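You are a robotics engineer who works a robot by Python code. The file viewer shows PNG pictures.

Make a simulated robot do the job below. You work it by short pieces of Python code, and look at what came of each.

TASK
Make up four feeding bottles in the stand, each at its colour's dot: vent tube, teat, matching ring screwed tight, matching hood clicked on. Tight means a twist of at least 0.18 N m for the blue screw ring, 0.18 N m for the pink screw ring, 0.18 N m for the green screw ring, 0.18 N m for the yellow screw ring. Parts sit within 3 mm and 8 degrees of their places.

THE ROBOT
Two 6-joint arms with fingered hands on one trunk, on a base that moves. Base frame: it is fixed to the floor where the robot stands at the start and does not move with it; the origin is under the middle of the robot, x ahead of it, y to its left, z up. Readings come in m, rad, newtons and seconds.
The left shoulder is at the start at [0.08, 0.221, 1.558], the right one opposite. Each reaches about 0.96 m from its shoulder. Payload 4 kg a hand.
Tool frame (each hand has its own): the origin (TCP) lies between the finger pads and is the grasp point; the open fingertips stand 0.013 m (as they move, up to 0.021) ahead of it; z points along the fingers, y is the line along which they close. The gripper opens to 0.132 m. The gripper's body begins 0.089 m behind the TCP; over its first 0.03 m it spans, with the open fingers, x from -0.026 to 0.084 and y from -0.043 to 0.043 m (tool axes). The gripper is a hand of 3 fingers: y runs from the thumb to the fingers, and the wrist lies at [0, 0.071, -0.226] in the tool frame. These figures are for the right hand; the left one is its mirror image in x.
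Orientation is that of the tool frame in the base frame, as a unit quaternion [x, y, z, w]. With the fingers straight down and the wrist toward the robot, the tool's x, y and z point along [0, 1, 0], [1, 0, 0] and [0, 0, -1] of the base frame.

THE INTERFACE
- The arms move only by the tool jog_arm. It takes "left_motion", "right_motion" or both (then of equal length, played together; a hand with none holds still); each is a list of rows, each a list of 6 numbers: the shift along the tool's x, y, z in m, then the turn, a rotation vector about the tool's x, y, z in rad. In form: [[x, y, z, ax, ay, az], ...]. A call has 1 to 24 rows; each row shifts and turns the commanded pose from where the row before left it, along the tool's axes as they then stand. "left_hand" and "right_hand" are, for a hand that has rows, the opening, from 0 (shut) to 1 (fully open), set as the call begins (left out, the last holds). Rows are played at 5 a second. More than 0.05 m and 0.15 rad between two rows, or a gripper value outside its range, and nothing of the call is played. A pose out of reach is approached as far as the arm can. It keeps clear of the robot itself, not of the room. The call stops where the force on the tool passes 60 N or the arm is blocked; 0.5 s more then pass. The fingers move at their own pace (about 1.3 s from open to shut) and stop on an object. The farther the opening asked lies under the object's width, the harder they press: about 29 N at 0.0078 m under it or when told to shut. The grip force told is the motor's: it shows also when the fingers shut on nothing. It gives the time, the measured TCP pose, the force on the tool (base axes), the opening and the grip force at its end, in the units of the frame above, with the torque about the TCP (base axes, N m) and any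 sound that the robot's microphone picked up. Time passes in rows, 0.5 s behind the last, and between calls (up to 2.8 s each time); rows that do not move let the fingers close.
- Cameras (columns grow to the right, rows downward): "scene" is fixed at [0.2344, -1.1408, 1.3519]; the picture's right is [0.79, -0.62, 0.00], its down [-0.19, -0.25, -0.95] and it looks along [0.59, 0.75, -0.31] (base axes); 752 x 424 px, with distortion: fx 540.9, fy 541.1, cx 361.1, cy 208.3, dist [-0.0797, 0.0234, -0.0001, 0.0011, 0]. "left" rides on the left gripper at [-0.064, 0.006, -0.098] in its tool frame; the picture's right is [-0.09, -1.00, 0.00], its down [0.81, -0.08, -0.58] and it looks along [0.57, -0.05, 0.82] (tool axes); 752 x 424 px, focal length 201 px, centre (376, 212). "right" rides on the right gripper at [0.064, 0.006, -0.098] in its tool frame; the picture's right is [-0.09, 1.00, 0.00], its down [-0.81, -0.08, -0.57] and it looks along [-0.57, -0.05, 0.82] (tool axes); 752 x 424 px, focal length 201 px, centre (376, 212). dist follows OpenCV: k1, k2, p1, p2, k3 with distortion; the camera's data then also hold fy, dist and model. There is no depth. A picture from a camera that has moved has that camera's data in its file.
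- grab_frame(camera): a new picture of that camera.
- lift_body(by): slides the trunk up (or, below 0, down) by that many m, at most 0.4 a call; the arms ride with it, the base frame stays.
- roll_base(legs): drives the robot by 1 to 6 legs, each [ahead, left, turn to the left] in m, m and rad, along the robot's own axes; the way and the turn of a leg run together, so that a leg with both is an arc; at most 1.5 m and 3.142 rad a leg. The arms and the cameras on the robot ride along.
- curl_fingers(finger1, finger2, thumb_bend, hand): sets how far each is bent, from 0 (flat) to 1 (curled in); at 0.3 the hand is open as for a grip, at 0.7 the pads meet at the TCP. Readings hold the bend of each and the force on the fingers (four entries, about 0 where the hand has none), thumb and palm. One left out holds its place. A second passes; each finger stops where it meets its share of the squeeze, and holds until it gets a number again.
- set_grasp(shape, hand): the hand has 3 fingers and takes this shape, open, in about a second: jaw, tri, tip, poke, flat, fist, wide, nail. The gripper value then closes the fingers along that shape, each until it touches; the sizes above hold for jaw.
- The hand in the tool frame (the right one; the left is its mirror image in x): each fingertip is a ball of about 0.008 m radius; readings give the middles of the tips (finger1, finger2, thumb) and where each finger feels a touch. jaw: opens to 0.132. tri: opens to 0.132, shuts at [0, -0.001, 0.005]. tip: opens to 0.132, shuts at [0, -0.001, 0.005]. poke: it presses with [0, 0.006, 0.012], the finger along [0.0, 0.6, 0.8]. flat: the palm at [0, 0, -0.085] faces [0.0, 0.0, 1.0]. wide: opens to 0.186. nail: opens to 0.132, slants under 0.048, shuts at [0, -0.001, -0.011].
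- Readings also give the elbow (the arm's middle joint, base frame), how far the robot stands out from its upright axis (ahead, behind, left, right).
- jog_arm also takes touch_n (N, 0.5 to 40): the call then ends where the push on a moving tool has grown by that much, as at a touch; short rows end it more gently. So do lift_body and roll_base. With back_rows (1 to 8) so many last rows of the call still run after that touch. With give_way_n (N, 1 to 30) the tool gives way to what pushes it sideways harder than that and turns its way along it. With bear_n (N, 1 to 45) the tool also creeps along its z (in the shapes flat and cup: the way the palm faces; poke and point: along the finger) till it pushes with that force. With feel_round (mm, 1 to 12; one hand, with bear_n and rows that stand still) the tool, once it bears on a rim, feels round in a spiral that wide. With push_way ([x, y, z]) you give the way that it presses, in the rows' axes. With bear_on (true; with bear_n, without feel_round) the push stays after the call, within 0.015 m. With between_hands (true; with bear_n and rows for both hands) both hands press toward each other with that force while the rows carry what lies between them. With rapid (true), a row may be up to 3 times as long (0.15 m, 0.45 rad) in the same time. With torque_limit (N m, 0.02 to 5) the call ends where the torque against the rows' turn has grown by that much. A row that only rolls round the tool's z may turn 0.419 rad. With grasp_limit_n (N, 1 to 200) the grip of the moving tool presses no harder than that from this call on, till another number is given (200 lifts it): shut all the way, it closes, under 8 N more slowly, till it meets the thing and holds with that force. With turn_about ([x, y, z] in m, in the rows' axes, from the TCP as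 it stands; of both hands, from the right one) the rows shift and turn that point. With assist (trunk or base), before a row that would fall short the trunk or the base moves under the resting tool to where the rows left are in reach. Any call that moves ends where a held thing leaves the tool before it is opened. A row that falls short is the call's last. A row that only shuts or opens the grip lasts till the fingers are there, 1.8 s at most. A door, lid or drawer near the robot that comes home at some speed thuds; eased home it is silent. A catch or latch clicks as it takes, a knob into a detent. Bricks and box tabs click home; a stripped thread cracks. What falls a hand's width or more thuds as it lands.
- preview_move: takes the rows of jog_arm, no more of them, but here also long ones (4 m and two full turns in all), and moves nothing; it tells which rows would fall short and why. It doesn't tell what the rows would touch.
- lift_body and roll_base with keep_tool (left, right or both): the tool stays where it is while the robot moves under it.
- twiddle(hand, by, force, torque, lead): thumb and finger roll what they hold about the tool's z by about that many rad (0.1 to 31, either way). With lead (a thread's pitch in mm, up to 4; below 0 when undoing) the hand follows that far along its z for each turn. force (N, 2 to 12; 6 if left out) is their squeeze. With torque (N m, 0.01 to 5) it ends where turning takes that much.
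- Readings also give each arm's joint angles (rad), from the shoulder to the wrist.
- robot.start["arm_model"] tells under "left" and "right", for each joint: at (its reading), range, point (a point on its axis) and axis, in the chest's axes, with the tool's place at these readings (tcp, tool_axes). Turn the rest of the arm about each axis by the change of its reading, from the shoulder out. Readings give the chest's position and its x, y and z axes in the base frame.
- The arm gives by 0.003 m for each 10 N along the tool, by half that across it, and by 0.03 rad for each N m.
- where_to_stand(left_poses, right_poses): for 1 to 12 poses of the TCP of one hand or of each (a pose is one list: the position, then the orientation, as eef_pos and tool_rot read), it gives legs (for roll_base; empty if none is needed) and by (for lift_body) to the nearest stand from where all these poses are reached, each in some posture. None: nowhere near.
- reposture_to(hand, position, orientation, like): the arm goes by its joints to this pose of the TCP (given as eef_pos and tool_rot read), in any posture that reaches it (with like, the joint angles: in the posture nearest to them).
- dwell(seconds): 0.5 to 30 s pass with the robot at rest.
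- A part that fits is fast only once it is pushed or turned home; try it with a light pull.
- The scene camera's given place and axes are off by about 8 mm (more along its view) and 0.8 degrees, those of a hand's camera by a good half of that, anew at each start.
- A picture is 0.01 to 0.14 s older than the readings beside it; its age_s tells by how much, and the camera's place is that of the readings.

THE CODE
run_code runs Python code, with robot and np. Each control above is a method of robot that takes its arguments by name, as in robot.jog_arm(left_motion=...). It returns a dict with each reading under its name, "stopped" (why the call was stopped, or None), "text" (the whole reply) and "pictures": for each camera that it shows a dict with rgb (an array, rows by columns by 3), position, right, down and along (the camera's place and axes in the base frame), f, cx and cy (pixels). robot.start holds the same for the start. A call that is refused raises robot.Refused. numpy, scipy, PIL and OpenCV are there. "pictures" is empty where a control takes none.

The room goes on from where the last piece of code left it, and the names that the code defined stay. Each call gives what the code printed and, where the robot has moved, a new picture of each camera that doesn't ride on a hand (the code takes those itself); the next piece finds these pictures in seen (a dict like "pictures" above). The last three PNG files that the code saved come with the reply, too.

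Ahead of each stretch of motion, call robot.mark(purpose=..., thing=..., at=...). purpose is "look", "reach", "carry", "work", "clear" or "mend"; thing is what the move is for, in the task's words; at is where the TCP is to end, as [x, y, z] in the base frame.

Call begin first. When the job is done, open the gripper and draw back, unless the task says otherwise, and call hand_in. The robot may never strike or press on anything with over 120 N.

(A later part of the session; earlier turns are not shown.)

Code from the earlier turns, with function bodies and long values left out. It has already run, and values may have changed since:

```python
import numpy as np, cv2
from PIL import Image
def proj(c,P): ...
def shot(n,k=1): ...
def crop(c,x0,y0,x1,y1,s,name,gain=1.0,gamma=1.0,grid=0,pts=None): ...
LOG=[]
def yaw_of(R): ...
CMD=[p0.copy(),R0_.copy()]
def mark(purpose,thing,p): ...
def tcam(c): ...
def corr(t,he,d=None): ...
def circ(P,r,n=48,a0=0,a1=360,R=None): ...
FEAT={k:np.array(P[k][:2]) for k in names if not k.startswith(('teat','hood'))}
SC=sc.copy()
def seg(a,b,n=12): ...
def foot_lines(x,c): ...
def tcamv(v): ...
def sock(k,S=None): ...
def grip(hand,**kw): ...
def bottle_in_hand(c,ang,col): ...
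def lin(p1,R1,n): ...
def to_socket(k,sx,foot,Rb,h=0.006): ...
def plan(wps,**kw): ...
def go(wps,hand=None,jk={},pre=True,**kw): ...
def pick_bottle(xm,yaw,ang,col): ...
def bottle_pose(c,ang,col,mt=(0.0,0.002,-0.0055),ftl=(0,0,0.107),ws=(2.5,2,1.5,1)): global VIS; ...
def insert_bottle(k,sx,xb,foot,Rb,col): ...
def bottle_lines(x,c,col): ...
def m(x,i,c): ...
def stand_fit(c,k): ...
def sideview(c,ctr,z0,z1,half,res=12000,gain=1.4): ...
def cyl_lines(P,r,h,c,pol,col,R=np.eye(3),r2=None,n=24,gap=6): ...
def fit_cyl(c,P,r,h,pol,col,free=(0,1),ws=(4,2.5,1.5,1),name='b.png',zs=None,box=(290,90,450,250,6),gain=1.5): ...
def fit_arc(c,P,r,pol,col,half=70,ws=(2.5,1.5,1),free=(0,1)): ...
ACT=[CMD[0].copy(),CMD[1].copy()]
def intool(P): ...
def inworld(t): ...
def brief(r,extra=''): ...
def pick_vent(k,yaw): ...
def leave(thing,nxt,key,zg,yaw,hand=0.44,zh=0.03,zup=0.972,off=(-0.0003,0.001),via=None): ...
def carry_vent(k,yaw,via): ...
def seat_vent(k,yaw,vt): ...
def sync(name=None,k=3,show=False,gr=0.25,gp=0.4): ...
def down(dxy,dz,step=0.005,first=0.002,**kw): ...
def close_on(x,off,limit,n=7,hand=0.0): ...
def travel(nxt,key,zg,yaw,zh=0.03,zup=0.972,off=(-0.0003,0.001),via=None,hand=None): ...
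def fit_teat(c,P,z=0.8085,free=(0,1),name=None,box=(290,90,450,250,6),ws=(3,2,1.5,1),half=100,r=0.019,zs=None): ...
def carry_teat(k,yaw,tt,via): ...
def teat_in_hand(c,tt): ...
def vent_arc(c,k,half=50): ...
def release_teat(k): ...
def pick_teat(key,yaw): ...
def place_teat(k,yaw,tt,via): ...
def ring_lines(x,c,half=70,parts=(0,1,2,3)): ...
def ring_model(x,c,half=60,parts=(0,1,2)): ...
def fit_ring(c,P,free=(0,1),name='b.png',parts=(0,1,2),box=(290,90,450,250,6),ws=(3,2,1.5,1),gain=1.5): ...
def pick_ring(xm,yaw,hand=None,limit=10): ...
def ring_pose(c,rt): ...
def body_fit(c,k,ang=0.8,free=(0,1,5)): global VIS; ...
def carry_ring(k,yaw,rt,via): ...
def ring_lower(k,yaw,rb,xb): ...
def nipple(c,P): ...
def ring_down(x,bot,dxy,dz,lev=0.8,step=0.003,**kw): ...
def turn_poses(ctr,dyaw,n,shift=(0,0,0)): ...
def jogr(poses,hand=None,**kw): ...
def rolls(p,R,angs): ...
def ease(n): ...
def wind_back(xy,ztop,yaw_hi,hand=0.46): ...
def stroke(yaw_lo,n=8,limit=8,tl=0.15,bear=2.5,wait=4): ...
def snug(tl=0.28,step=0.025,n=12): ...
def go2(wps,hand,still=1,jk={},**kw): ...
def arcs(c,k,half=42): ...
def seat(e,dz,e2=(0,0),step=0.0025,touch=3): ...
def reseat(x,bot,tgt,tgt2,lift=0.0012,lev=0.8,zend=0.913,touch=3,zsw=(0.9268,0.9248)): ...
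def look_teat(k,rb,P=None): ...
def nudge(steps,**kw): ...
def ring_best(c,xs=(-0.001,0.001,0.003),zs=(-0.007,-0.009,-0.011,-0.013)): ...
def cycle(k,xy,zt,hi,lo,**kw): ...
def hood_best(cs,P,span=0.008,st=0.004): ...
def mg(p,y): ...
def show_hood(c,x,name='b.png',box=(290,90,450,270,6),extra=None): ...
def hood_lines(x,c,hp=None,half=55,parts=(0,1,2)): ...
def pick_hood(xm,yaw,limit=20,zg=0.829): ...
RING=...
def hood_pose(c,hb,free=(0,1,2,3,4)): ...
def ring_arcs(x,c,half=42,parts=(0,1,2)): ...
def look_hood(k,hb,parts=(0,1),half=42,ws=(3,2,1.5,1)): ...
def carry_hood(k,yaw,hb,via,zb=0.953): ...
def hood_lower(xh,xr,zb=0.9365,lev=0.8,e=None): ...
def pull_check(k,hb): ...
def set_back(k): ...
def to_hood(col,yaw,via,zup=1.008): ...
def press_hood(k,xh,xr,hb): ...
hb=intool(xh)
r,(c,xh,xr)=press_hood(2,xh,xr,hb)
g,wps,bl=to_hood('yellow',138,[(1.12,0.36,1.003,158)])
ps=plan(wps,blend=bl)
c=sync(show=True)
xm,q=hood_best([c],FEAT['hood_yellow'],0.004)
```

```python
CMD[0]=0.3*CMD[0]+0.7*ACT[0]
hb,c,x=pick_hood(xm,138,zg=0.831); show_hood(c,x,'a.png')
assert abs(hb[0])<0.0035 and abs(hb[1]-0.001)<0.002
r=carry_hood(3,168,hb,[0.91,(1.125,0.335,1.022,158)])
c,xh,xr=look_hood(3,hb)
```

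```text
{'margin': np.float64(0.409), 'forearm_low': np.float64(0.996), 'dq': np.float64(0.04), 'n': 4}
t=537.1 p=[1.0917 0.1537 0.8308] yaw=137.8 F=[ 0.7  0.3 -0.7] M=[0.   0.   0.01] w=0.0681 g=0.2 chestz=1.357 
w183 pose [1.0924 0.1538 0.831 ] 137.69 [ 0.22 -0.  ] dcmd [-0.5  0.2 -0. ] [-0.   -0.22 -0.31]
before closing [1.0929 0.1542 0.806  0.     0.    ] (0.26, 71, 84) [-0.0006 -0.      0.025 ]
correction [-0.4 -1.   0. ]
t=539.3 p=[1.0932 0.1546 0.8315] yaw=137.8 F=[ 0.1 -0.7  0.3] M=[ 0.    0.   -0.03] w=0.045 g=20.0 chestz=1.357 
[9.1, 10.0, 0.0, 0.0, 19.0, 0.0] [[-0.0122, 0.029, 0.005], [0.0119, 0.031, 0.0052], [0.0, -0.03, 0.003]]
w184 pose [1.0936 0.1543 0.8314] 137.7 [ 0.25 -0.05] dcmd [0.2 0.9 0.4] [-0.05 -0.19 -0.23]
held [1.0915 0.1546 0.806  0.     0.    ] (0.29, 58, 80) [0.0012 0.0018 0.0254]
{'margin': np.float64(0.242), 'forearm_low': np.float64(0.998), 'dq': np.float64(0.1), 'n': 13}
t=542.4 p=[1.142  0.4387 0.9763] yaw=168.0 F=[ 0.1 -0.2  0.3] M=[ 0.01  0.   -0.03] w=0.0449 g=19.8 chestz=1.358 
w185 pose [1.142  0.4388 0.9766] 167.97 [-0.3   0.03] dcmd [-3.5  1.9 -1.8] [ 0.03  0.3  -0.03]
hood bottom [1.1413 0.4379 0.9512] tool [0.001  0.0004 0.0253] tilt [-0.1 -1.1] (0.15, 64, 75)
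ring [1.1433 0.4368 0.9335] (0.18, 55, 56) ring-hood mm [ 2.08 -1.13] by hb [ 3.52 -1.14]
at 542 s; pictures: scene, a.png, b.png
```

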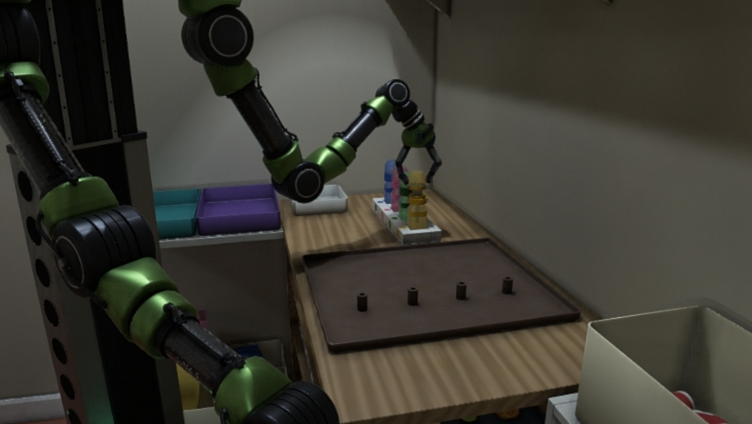

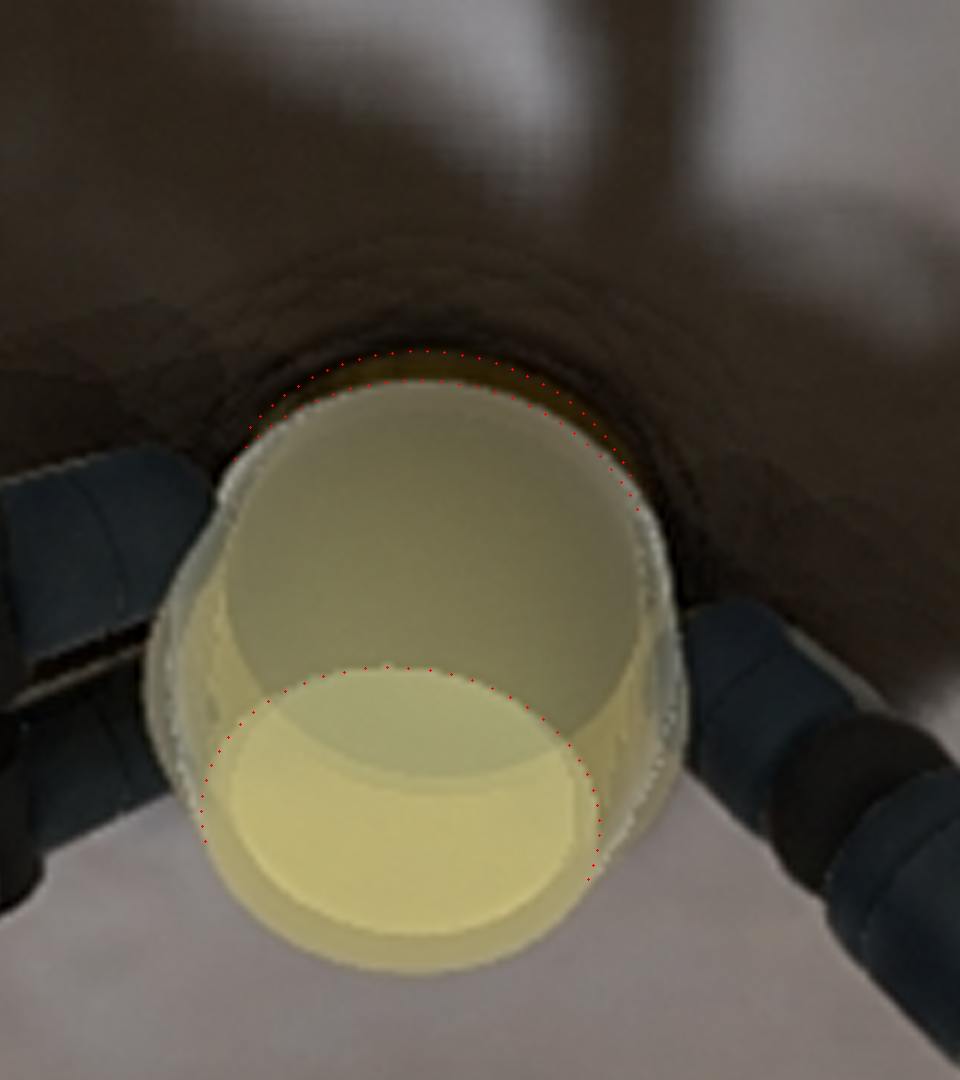

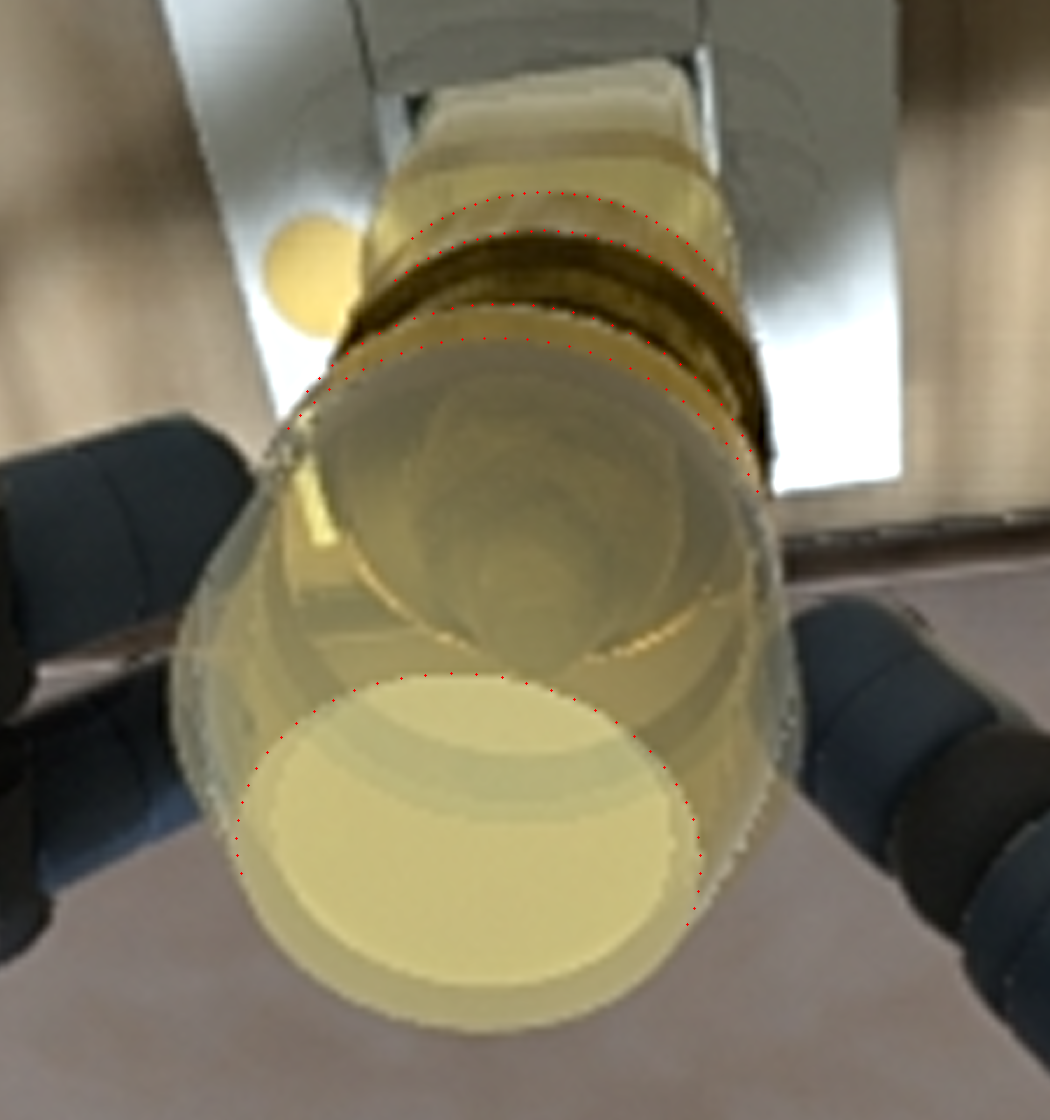

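```python
hb=intool(xh)
r=hood_lower(xh,xr,lev=0.7)
c,xh,xr=look_hood(3,hb)
r,(c,xh,xr)=press_hood(3,xh,xr,hb)
```

```text
t=543.4 p=[1.1465 0.4373 0.9632] yaw=167.8 F=[-0.3  0.1 -0.7] M=[-0.03 -0.01  0.  ] w=0.0448 g=20.3 chestz=1.358 
w186 pose [1.1468 0.4373 0.9628] 167.88 [-0.96  0.19] dcmd [ 2.4 -0.3  1. ] [ 0.08  0.13 -0.11]
hood bottom [1.1458 0.4368 0.9376] tool [0.0007 0.0005 0.0253] tilt [0.4 0.3] (0.16, 63, 69)
ring [1.1436 0.4365 0.9335] (0.19, 51, 56) ring-hood mm [-2.19 -0.23] by hb [-2.26  0.  ]
Traceback (most recent call last):
  File "code158", line 5, in <module>
    r,(c,xh,xr)=press_hood(3,xh,xr,hb)
                ~~~~~~~~~~^^^^^^^^^^^^
  File "code150", line 6, in press_hood
    e=xr[:2]-xh[:2]; assert np.linalg.norm(e)<0.0016
                            ^^^^^^^^^^^^^^^^^^^^^^^^
AssertionError
at 543 s; pictures: scene, b.png
```

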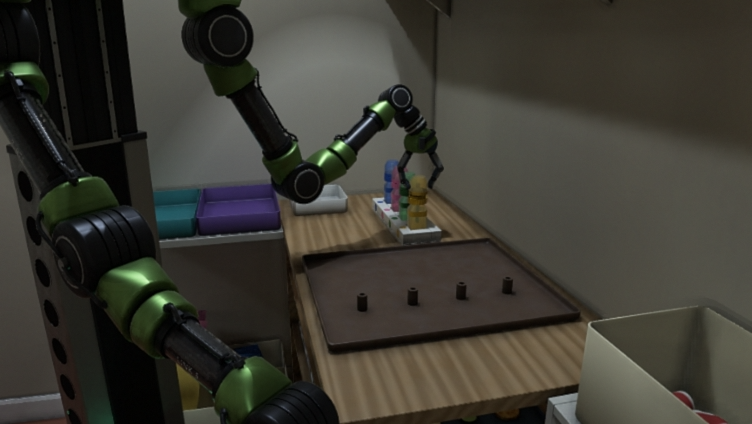

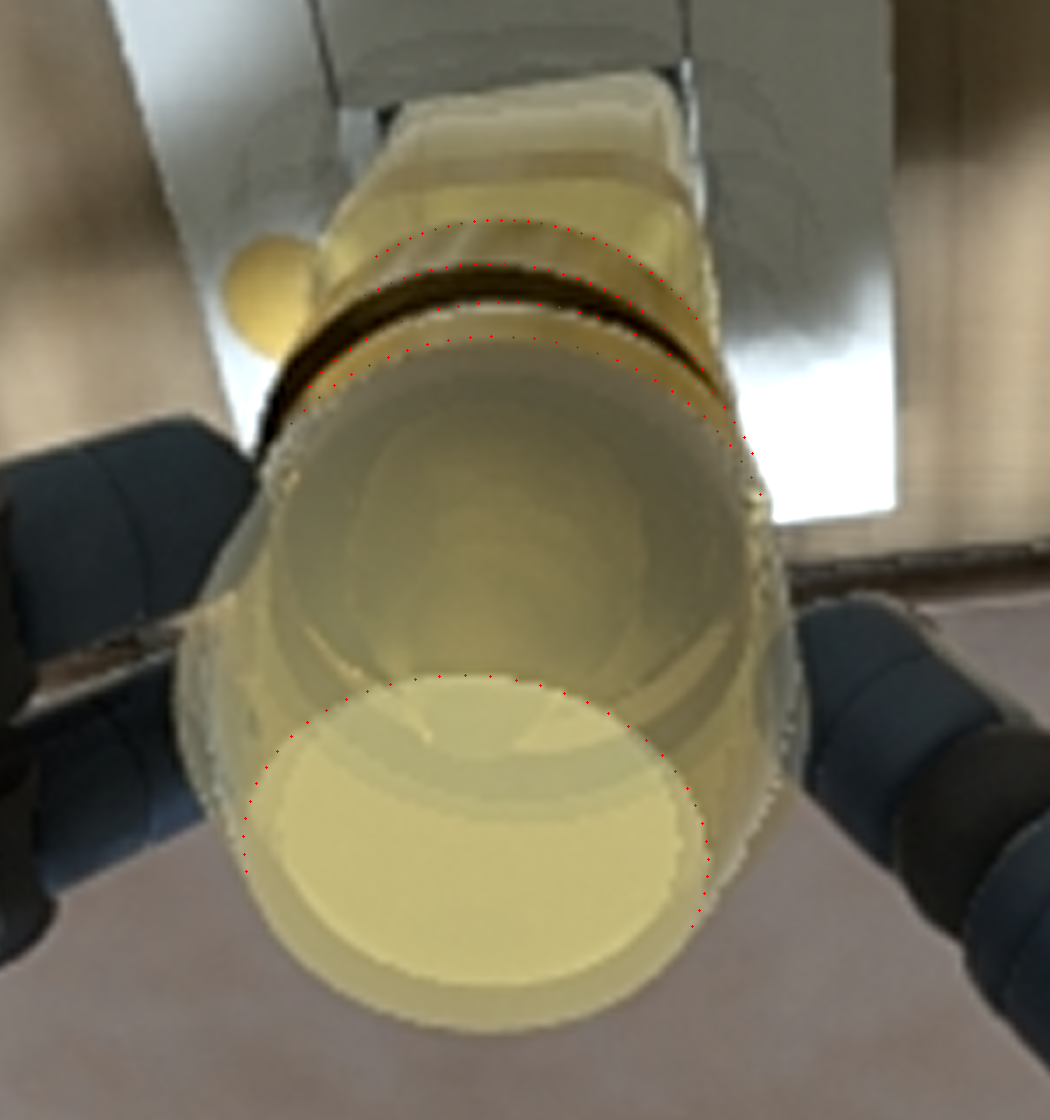

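```python
r=nudge([(-0.0020,-0.0002,-0.0008),(0,0,-0.0007)])
c,xh,xr=look_hood(3,hb)
r,(c,xh,xr)=press_hood(3,xh,xr,hb)
```

```text
t=544.1 p=[1.1441 0.4373 0.9621] yaw=167.8 F=[ 0.2 -0.4 -0.2] M=[0.01 0.04 0.  ] w=0.0448 g=19.8 chestz=1.358 
w187 pose [1.1449 0.4372 0.9618] 167.88 [-0.88  0.15] dcmd [ 1.5 -0.   1. ] [ 0.02  0.02 -0.09]
hood bottom [1.144  0.4368 0.9365] tool [0.0006 0.0004 0.0253] tilt [0.4 0. ] (0.15, 66, 74)
ring [1.1436 0.4371 0.9335] (0.19, 54, 56) ring-hood mm [-0.42  0.35] by hb [-0.34  0.67]
t=546.3 p=[1.145  0.438  0.9523] yaw=168.0 F=[-0.3  0.5  2.1] M=[-0.01 -0.05  0.02] w=0.0446 g=20.2 chestz=1.3579 
   | heard: snap
   | stopped in row 8 (left hand): the force on the tool changed by as much as was asked; the commanded pose now lies on the row's line, as far along as the tool got
w188 pose [1.1458 0.4374 0.9528] 167.98 [-0.83  0.15] dcmd [ 2.1 -0.1  6.7] [ 0.01 -0.04  0.04]
hood bottom [1.1449 0.4361 0.9275] tool [0.0014 0.0002 0.0253] tilt [-0.2  0.2] (0.14, 64, 70)
ring [1.1448 0.4362 0.9335] (0.15, 28, 28) ring-hood mm [-0.1   0.08] by hb [-0.   -0.43]
at 546 s; pictures: scene, b.png
```

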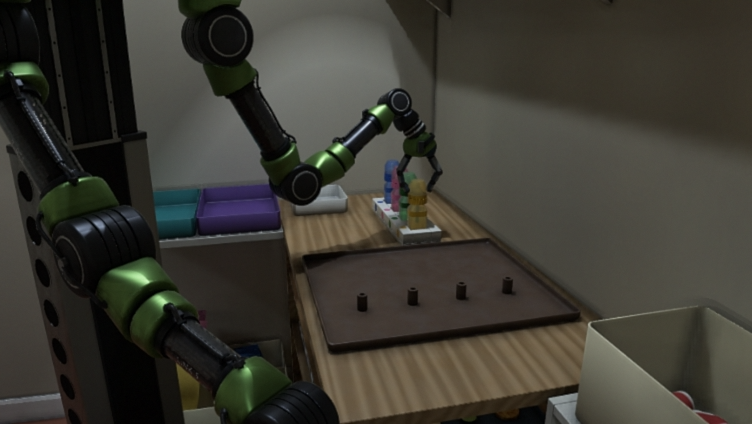

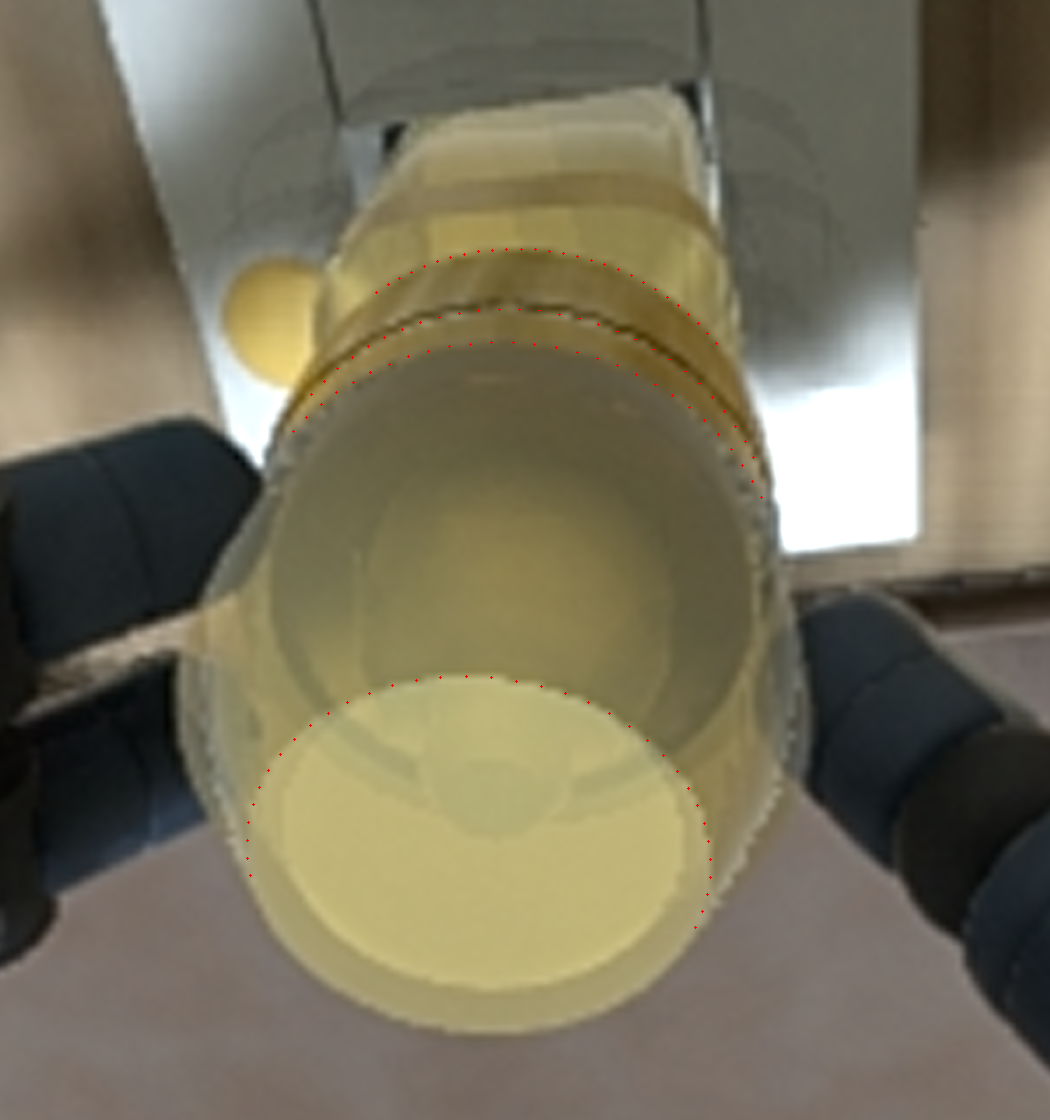

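```python
gap=pull_check(3,intool(xh))
for P,y in [((0.98,0.42,1.0),150),((0.96,0.45,0.99),150),((0.95,0.48,0.99),150),((0.97,0.50,1.0),150),((0.97,0.50,1.0),160),((0.93,0.52,1.0),160),((0.96,0.47,1.0),160)]: print(P,y,mg(P,y))
```

```text
t=547.5 p=[1.1441 0.4373 0.9564] yaw=168.0 F=[-0.3 -0.1 -0.8] M=[-0.01 -0.04 -0.03] w=0.0449 g=19.5 chestz=1.358 
w189 pose [1.1444 0.4369 0.9566] 167.95 [-0.83  0.14] dcmd [-1.4 -0.5 -0.2] [ 0.01 -0.03  0.  ]
hood bottom [1.1437 0.4356 0.9313] tool [0.0014 0.0001 0.0253] tilt [-0.3  0.1] (0.13, 66, 72)
ring top minus hood bottom, mm 6.2 (0.12, 28, 28)
(0.98, 0.42, 1.0) 150 0.02
(0.96, 0.45, 0.99) 150 0.0
(0.95, 0.48, 0.99) 150 -0.03
(0.97, 0.5, 1.0) 150 -0.03
(0.97, 0.5, 1.0) 160 0.05
(0.93, 0.52, 1.0) 160 -0.01
(0.96, 0.47, 1.0) 160 0.04
at 548 s; pictures: scene, a.png
```

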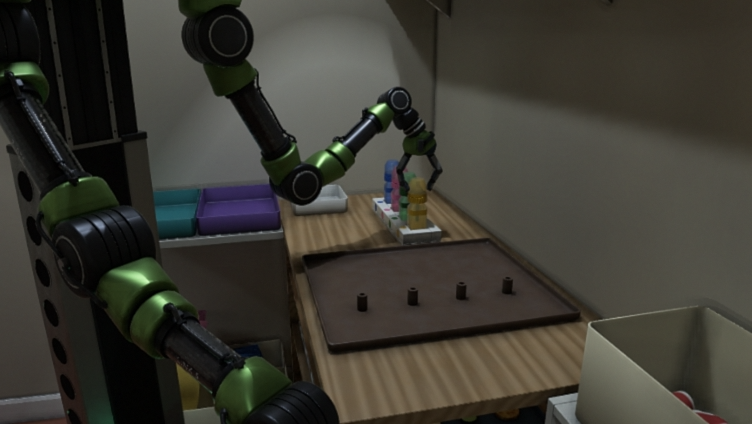

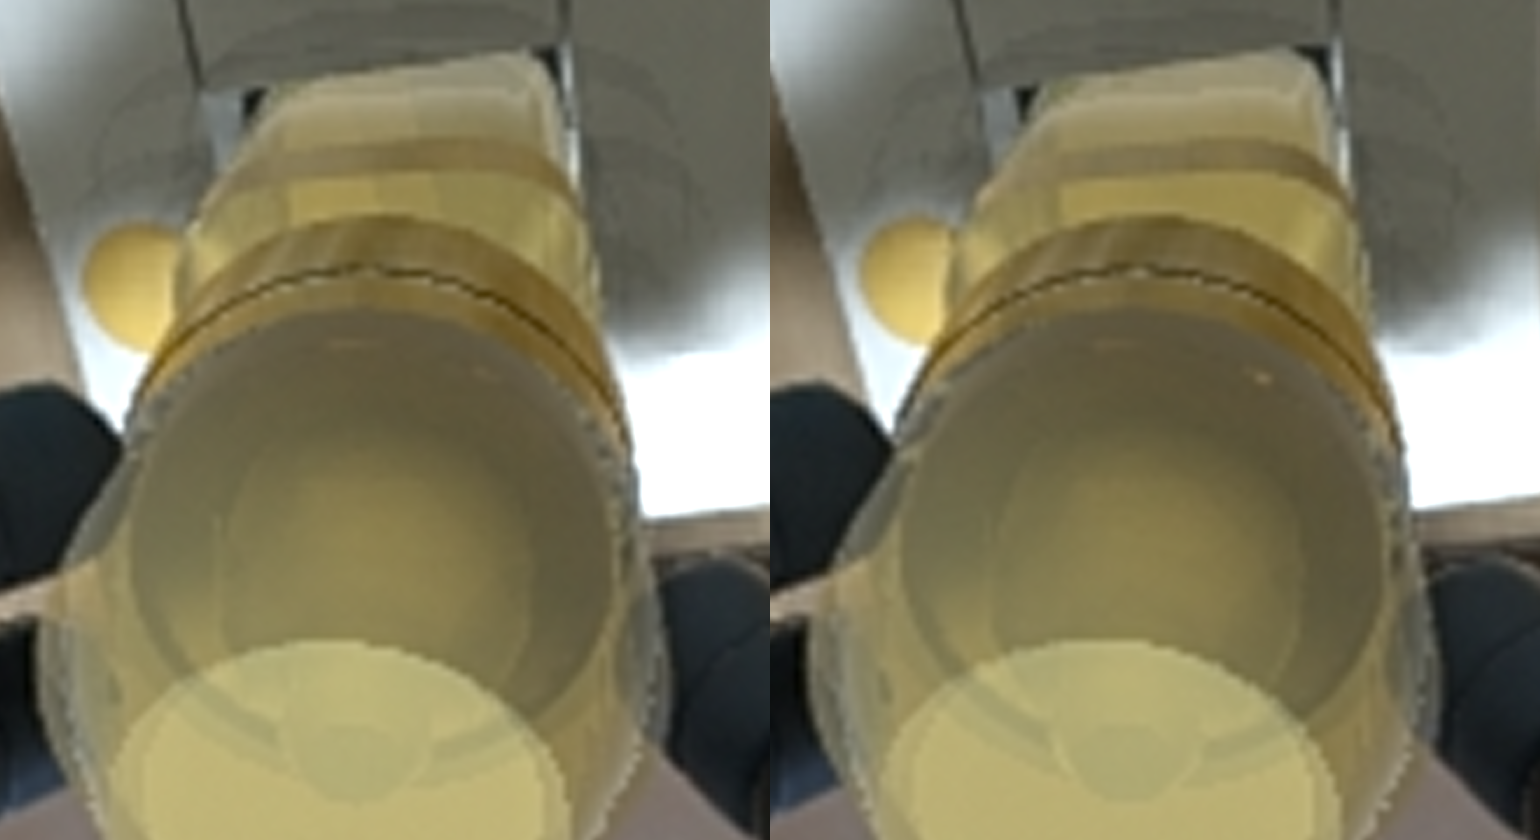

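```python
cands=[((0.91,0.54,0.985),178),((0.92,0.53,0.985),176),((0.93,0.52,0.99),175),((0.95,0.50,0.99),172)]
print([(P,y,mg(P,y)) for P,y in cands])
P,y=next((P,y) for P,y in cands if (mg(P,y) or 0)>0.07)
r=set_back(3)
p=CMD[0]; y0=yaw_of(CMD[1])%360
mark('clear','hand clear of the finished bottles',P)
r=go2([(p[0],p[1],1.015,y0),(1.04,0.465,1.012,170),(*P,y)],1.0,blend=[0.018,0.04])
c=sync(show=True)
sc=shot('scene',6); crop(sc,350,145,460,255,9,'b.png',1.8,0.85)
```

```text
[((0.91, 0.54, 0.985), 178, 0.08), ((0.92, 0.53, 0.985), 176, 0.12), ((0.93, 0.52, 0.99), 175, 0.12), ((0.95, 0.5, 0.99), 172, 0.13)]
t=548.2 p=[1.1448 0.437  0.9527] yaw=168.0 F=[1.1 0.1 1.3] M=[-0.04 -0.02  0.02] w=0.0449 g=19.4 chestz=1.358 
{'margin': np.float64(0.08), 'forearm_low': np.float64(1.011), 'dq': np.float64(0.11), 'n': 12}
t=552.3 p=[0.9065 0.5374 0.9828] yaw=178.0 F=[-0.3  0.4 -0.5] M=[-0.01 -0.    0.04] w=0.1307 g=0.1 chestz=1.3576 
w190 pose [0.9064 0.5381 0.9826] 178.04 [ 0.15 -0.18] dcmd [-3.6 -1.9 -2.4] [-0.18 -0.15  0.04]
at 552 s; pictures: scene, a.png, b.png
```

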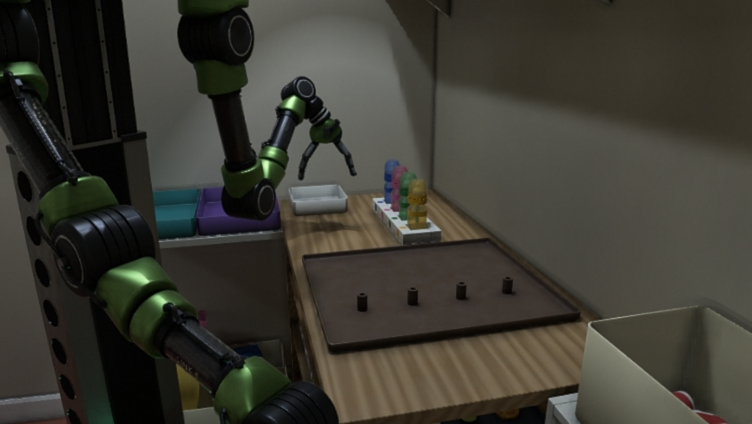

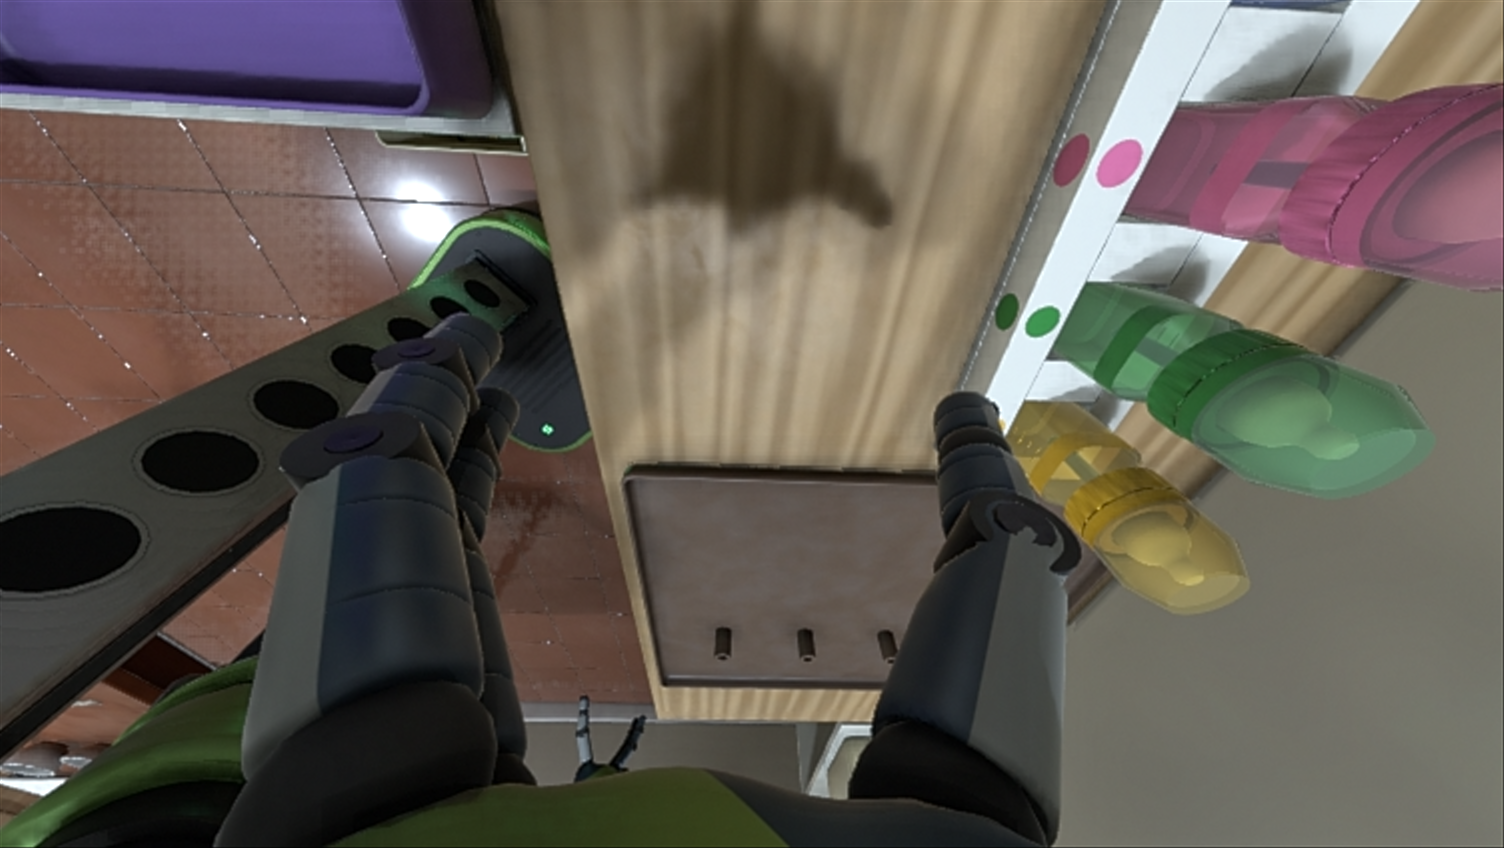

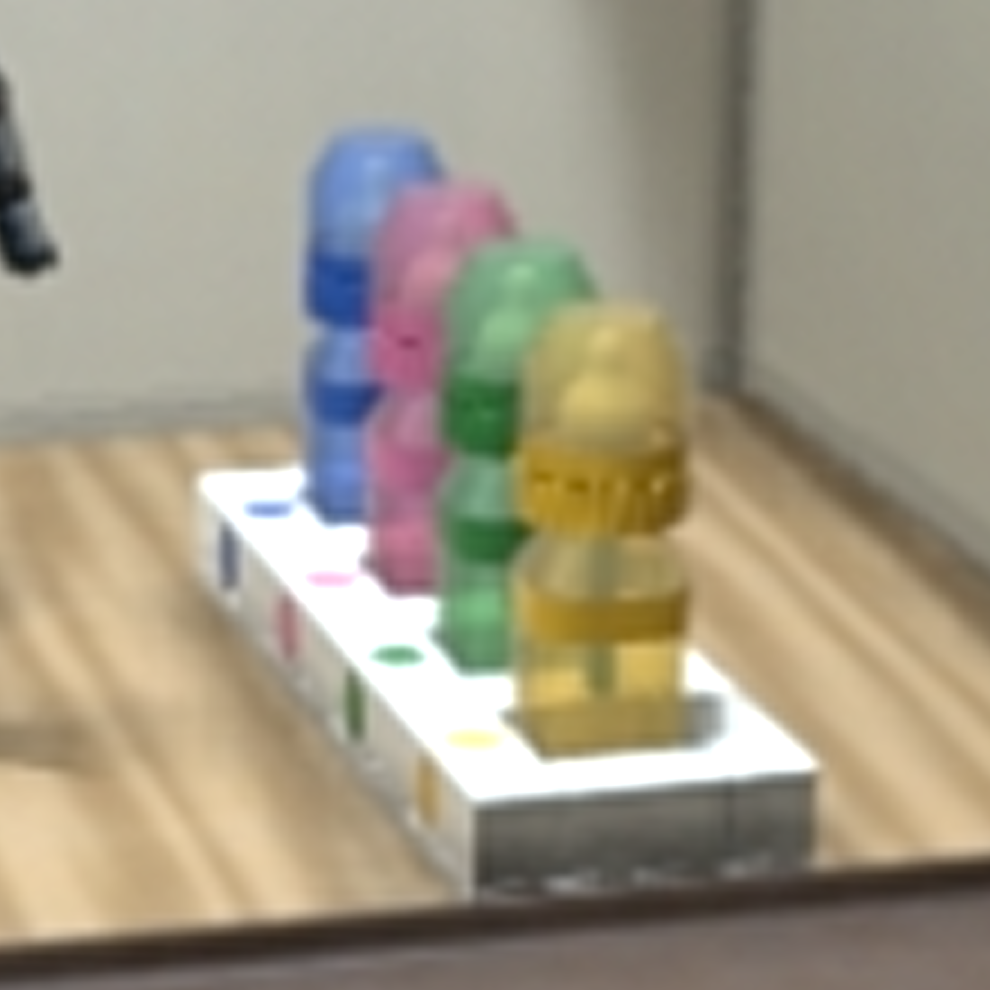

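```python
S=corr(tcam(sc),SC)
pts=np.vstack([proj(S,circ([*RING[k][:2],z],r_,24)) for k in range(4) for z,r_ in ((0.9263+0.0485,0.017),)]+[proj(S,circ([*RING[k][:2],0.9105],0.0265,14,150,260)) for k in range(4)])
a=crop(S,375,150,440,235,11,None,1.8,0.85,pts=pts)
pts=np.vstack([proj(c,circ([*RING[k][:2],z],r_,40,*aa)) for k in (1,2,3) for z,r_,aa in ((0.9748,0.017,(0,360)),(0.9105,0.0265,(90,230)),(0.9263,0.0265,(90,230)))])
b=crop(c,500,30,752,320,3.225,None,1.3,0.85,pts=pts)
h=min(a.shape[0],b.shape[0]); Image.fromarray(np.hstack([a[:h],b[:h]])).save('a.png')
st=robot.start['pictures']['scene']['rgb']
Image.fromarray(np.vstack([(np.clip(np.asarray(i,float)*1.5/255,0,1)**0.85*255).astype(np.uint8) for i in (st,sc['rgb'])])).resize((1128,1272)).save('b.png')
for tag,e in LOG:
    for ln in e.get('text','').split('\n'):
        if 'heard' in ln or 'blocked' in ln or 'bump' in ln: print(e.get('time_s'),ln[:120])
print('largest force read',max(np.linalg.norm(e['left_wrist_force']) for t,e in LOG if 'left_wrist_force' in e))
```

```text
491.8 heard: snap
509.5 heard: snap
529.4 heard: snap
546.3 heard: snap
largest force read 4.023679907746142
at 552 s; pictures: a.png, b.png
```

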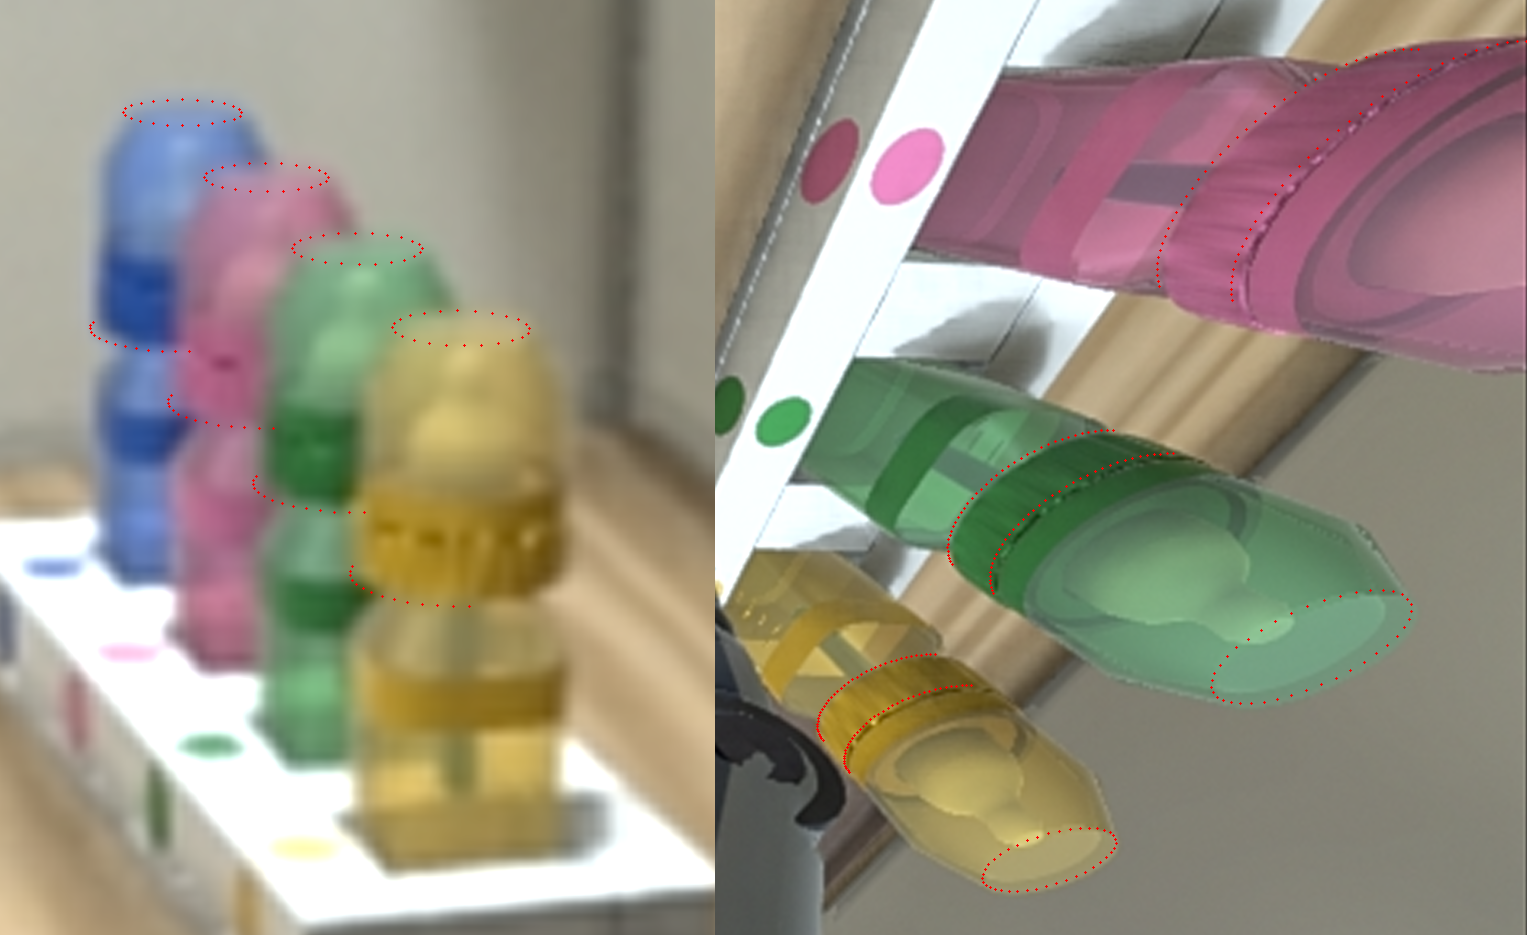

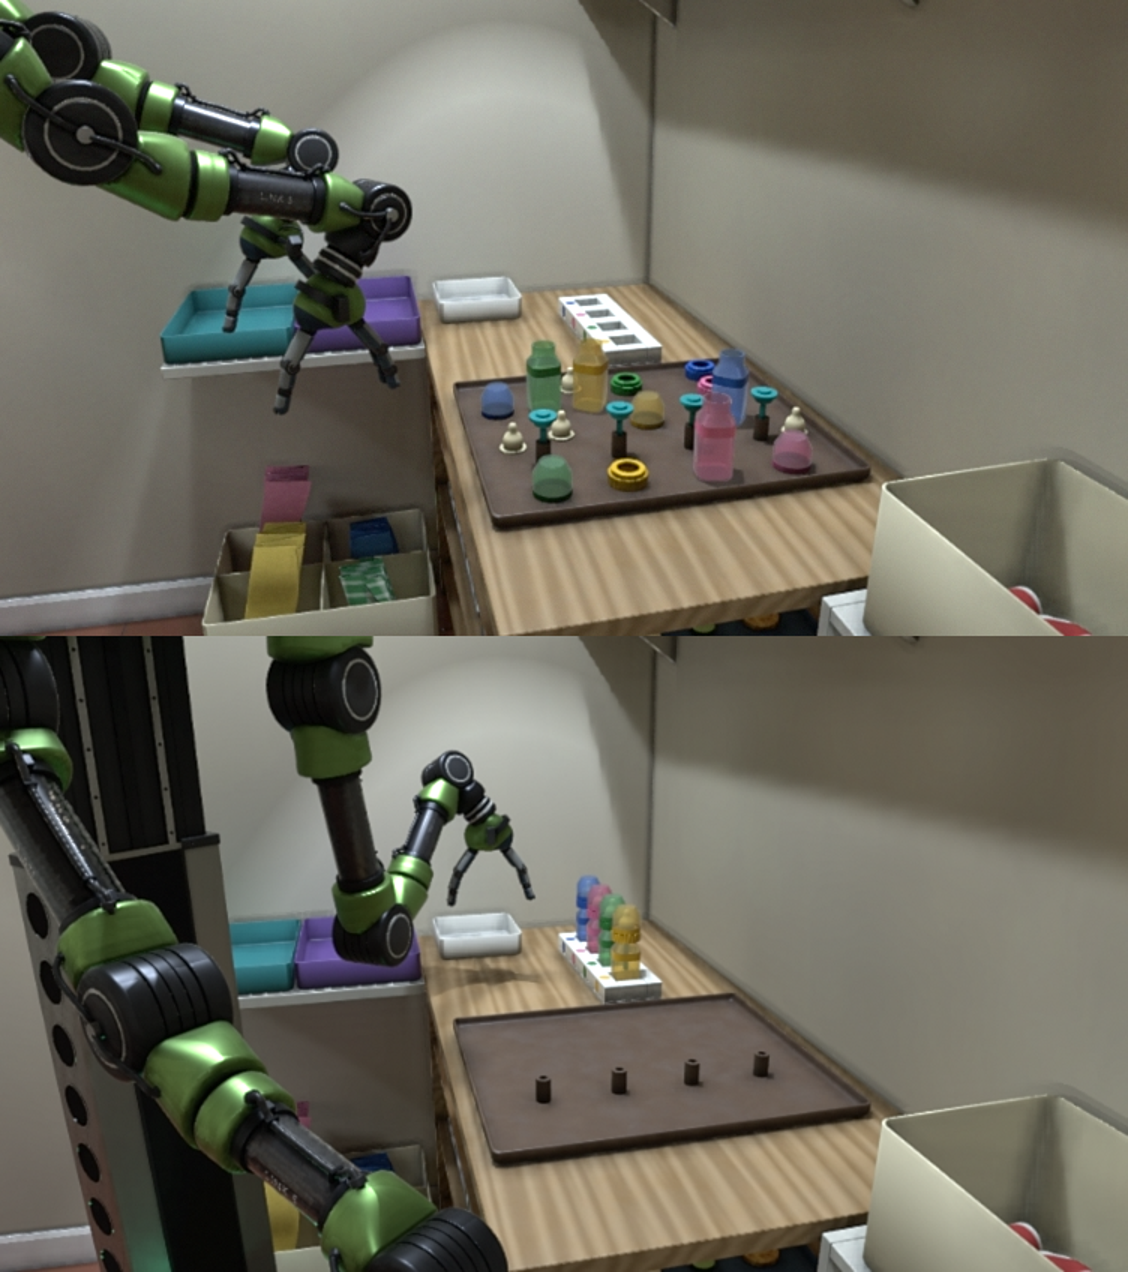

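Request:
hand_in()

```text
Handed in.
```

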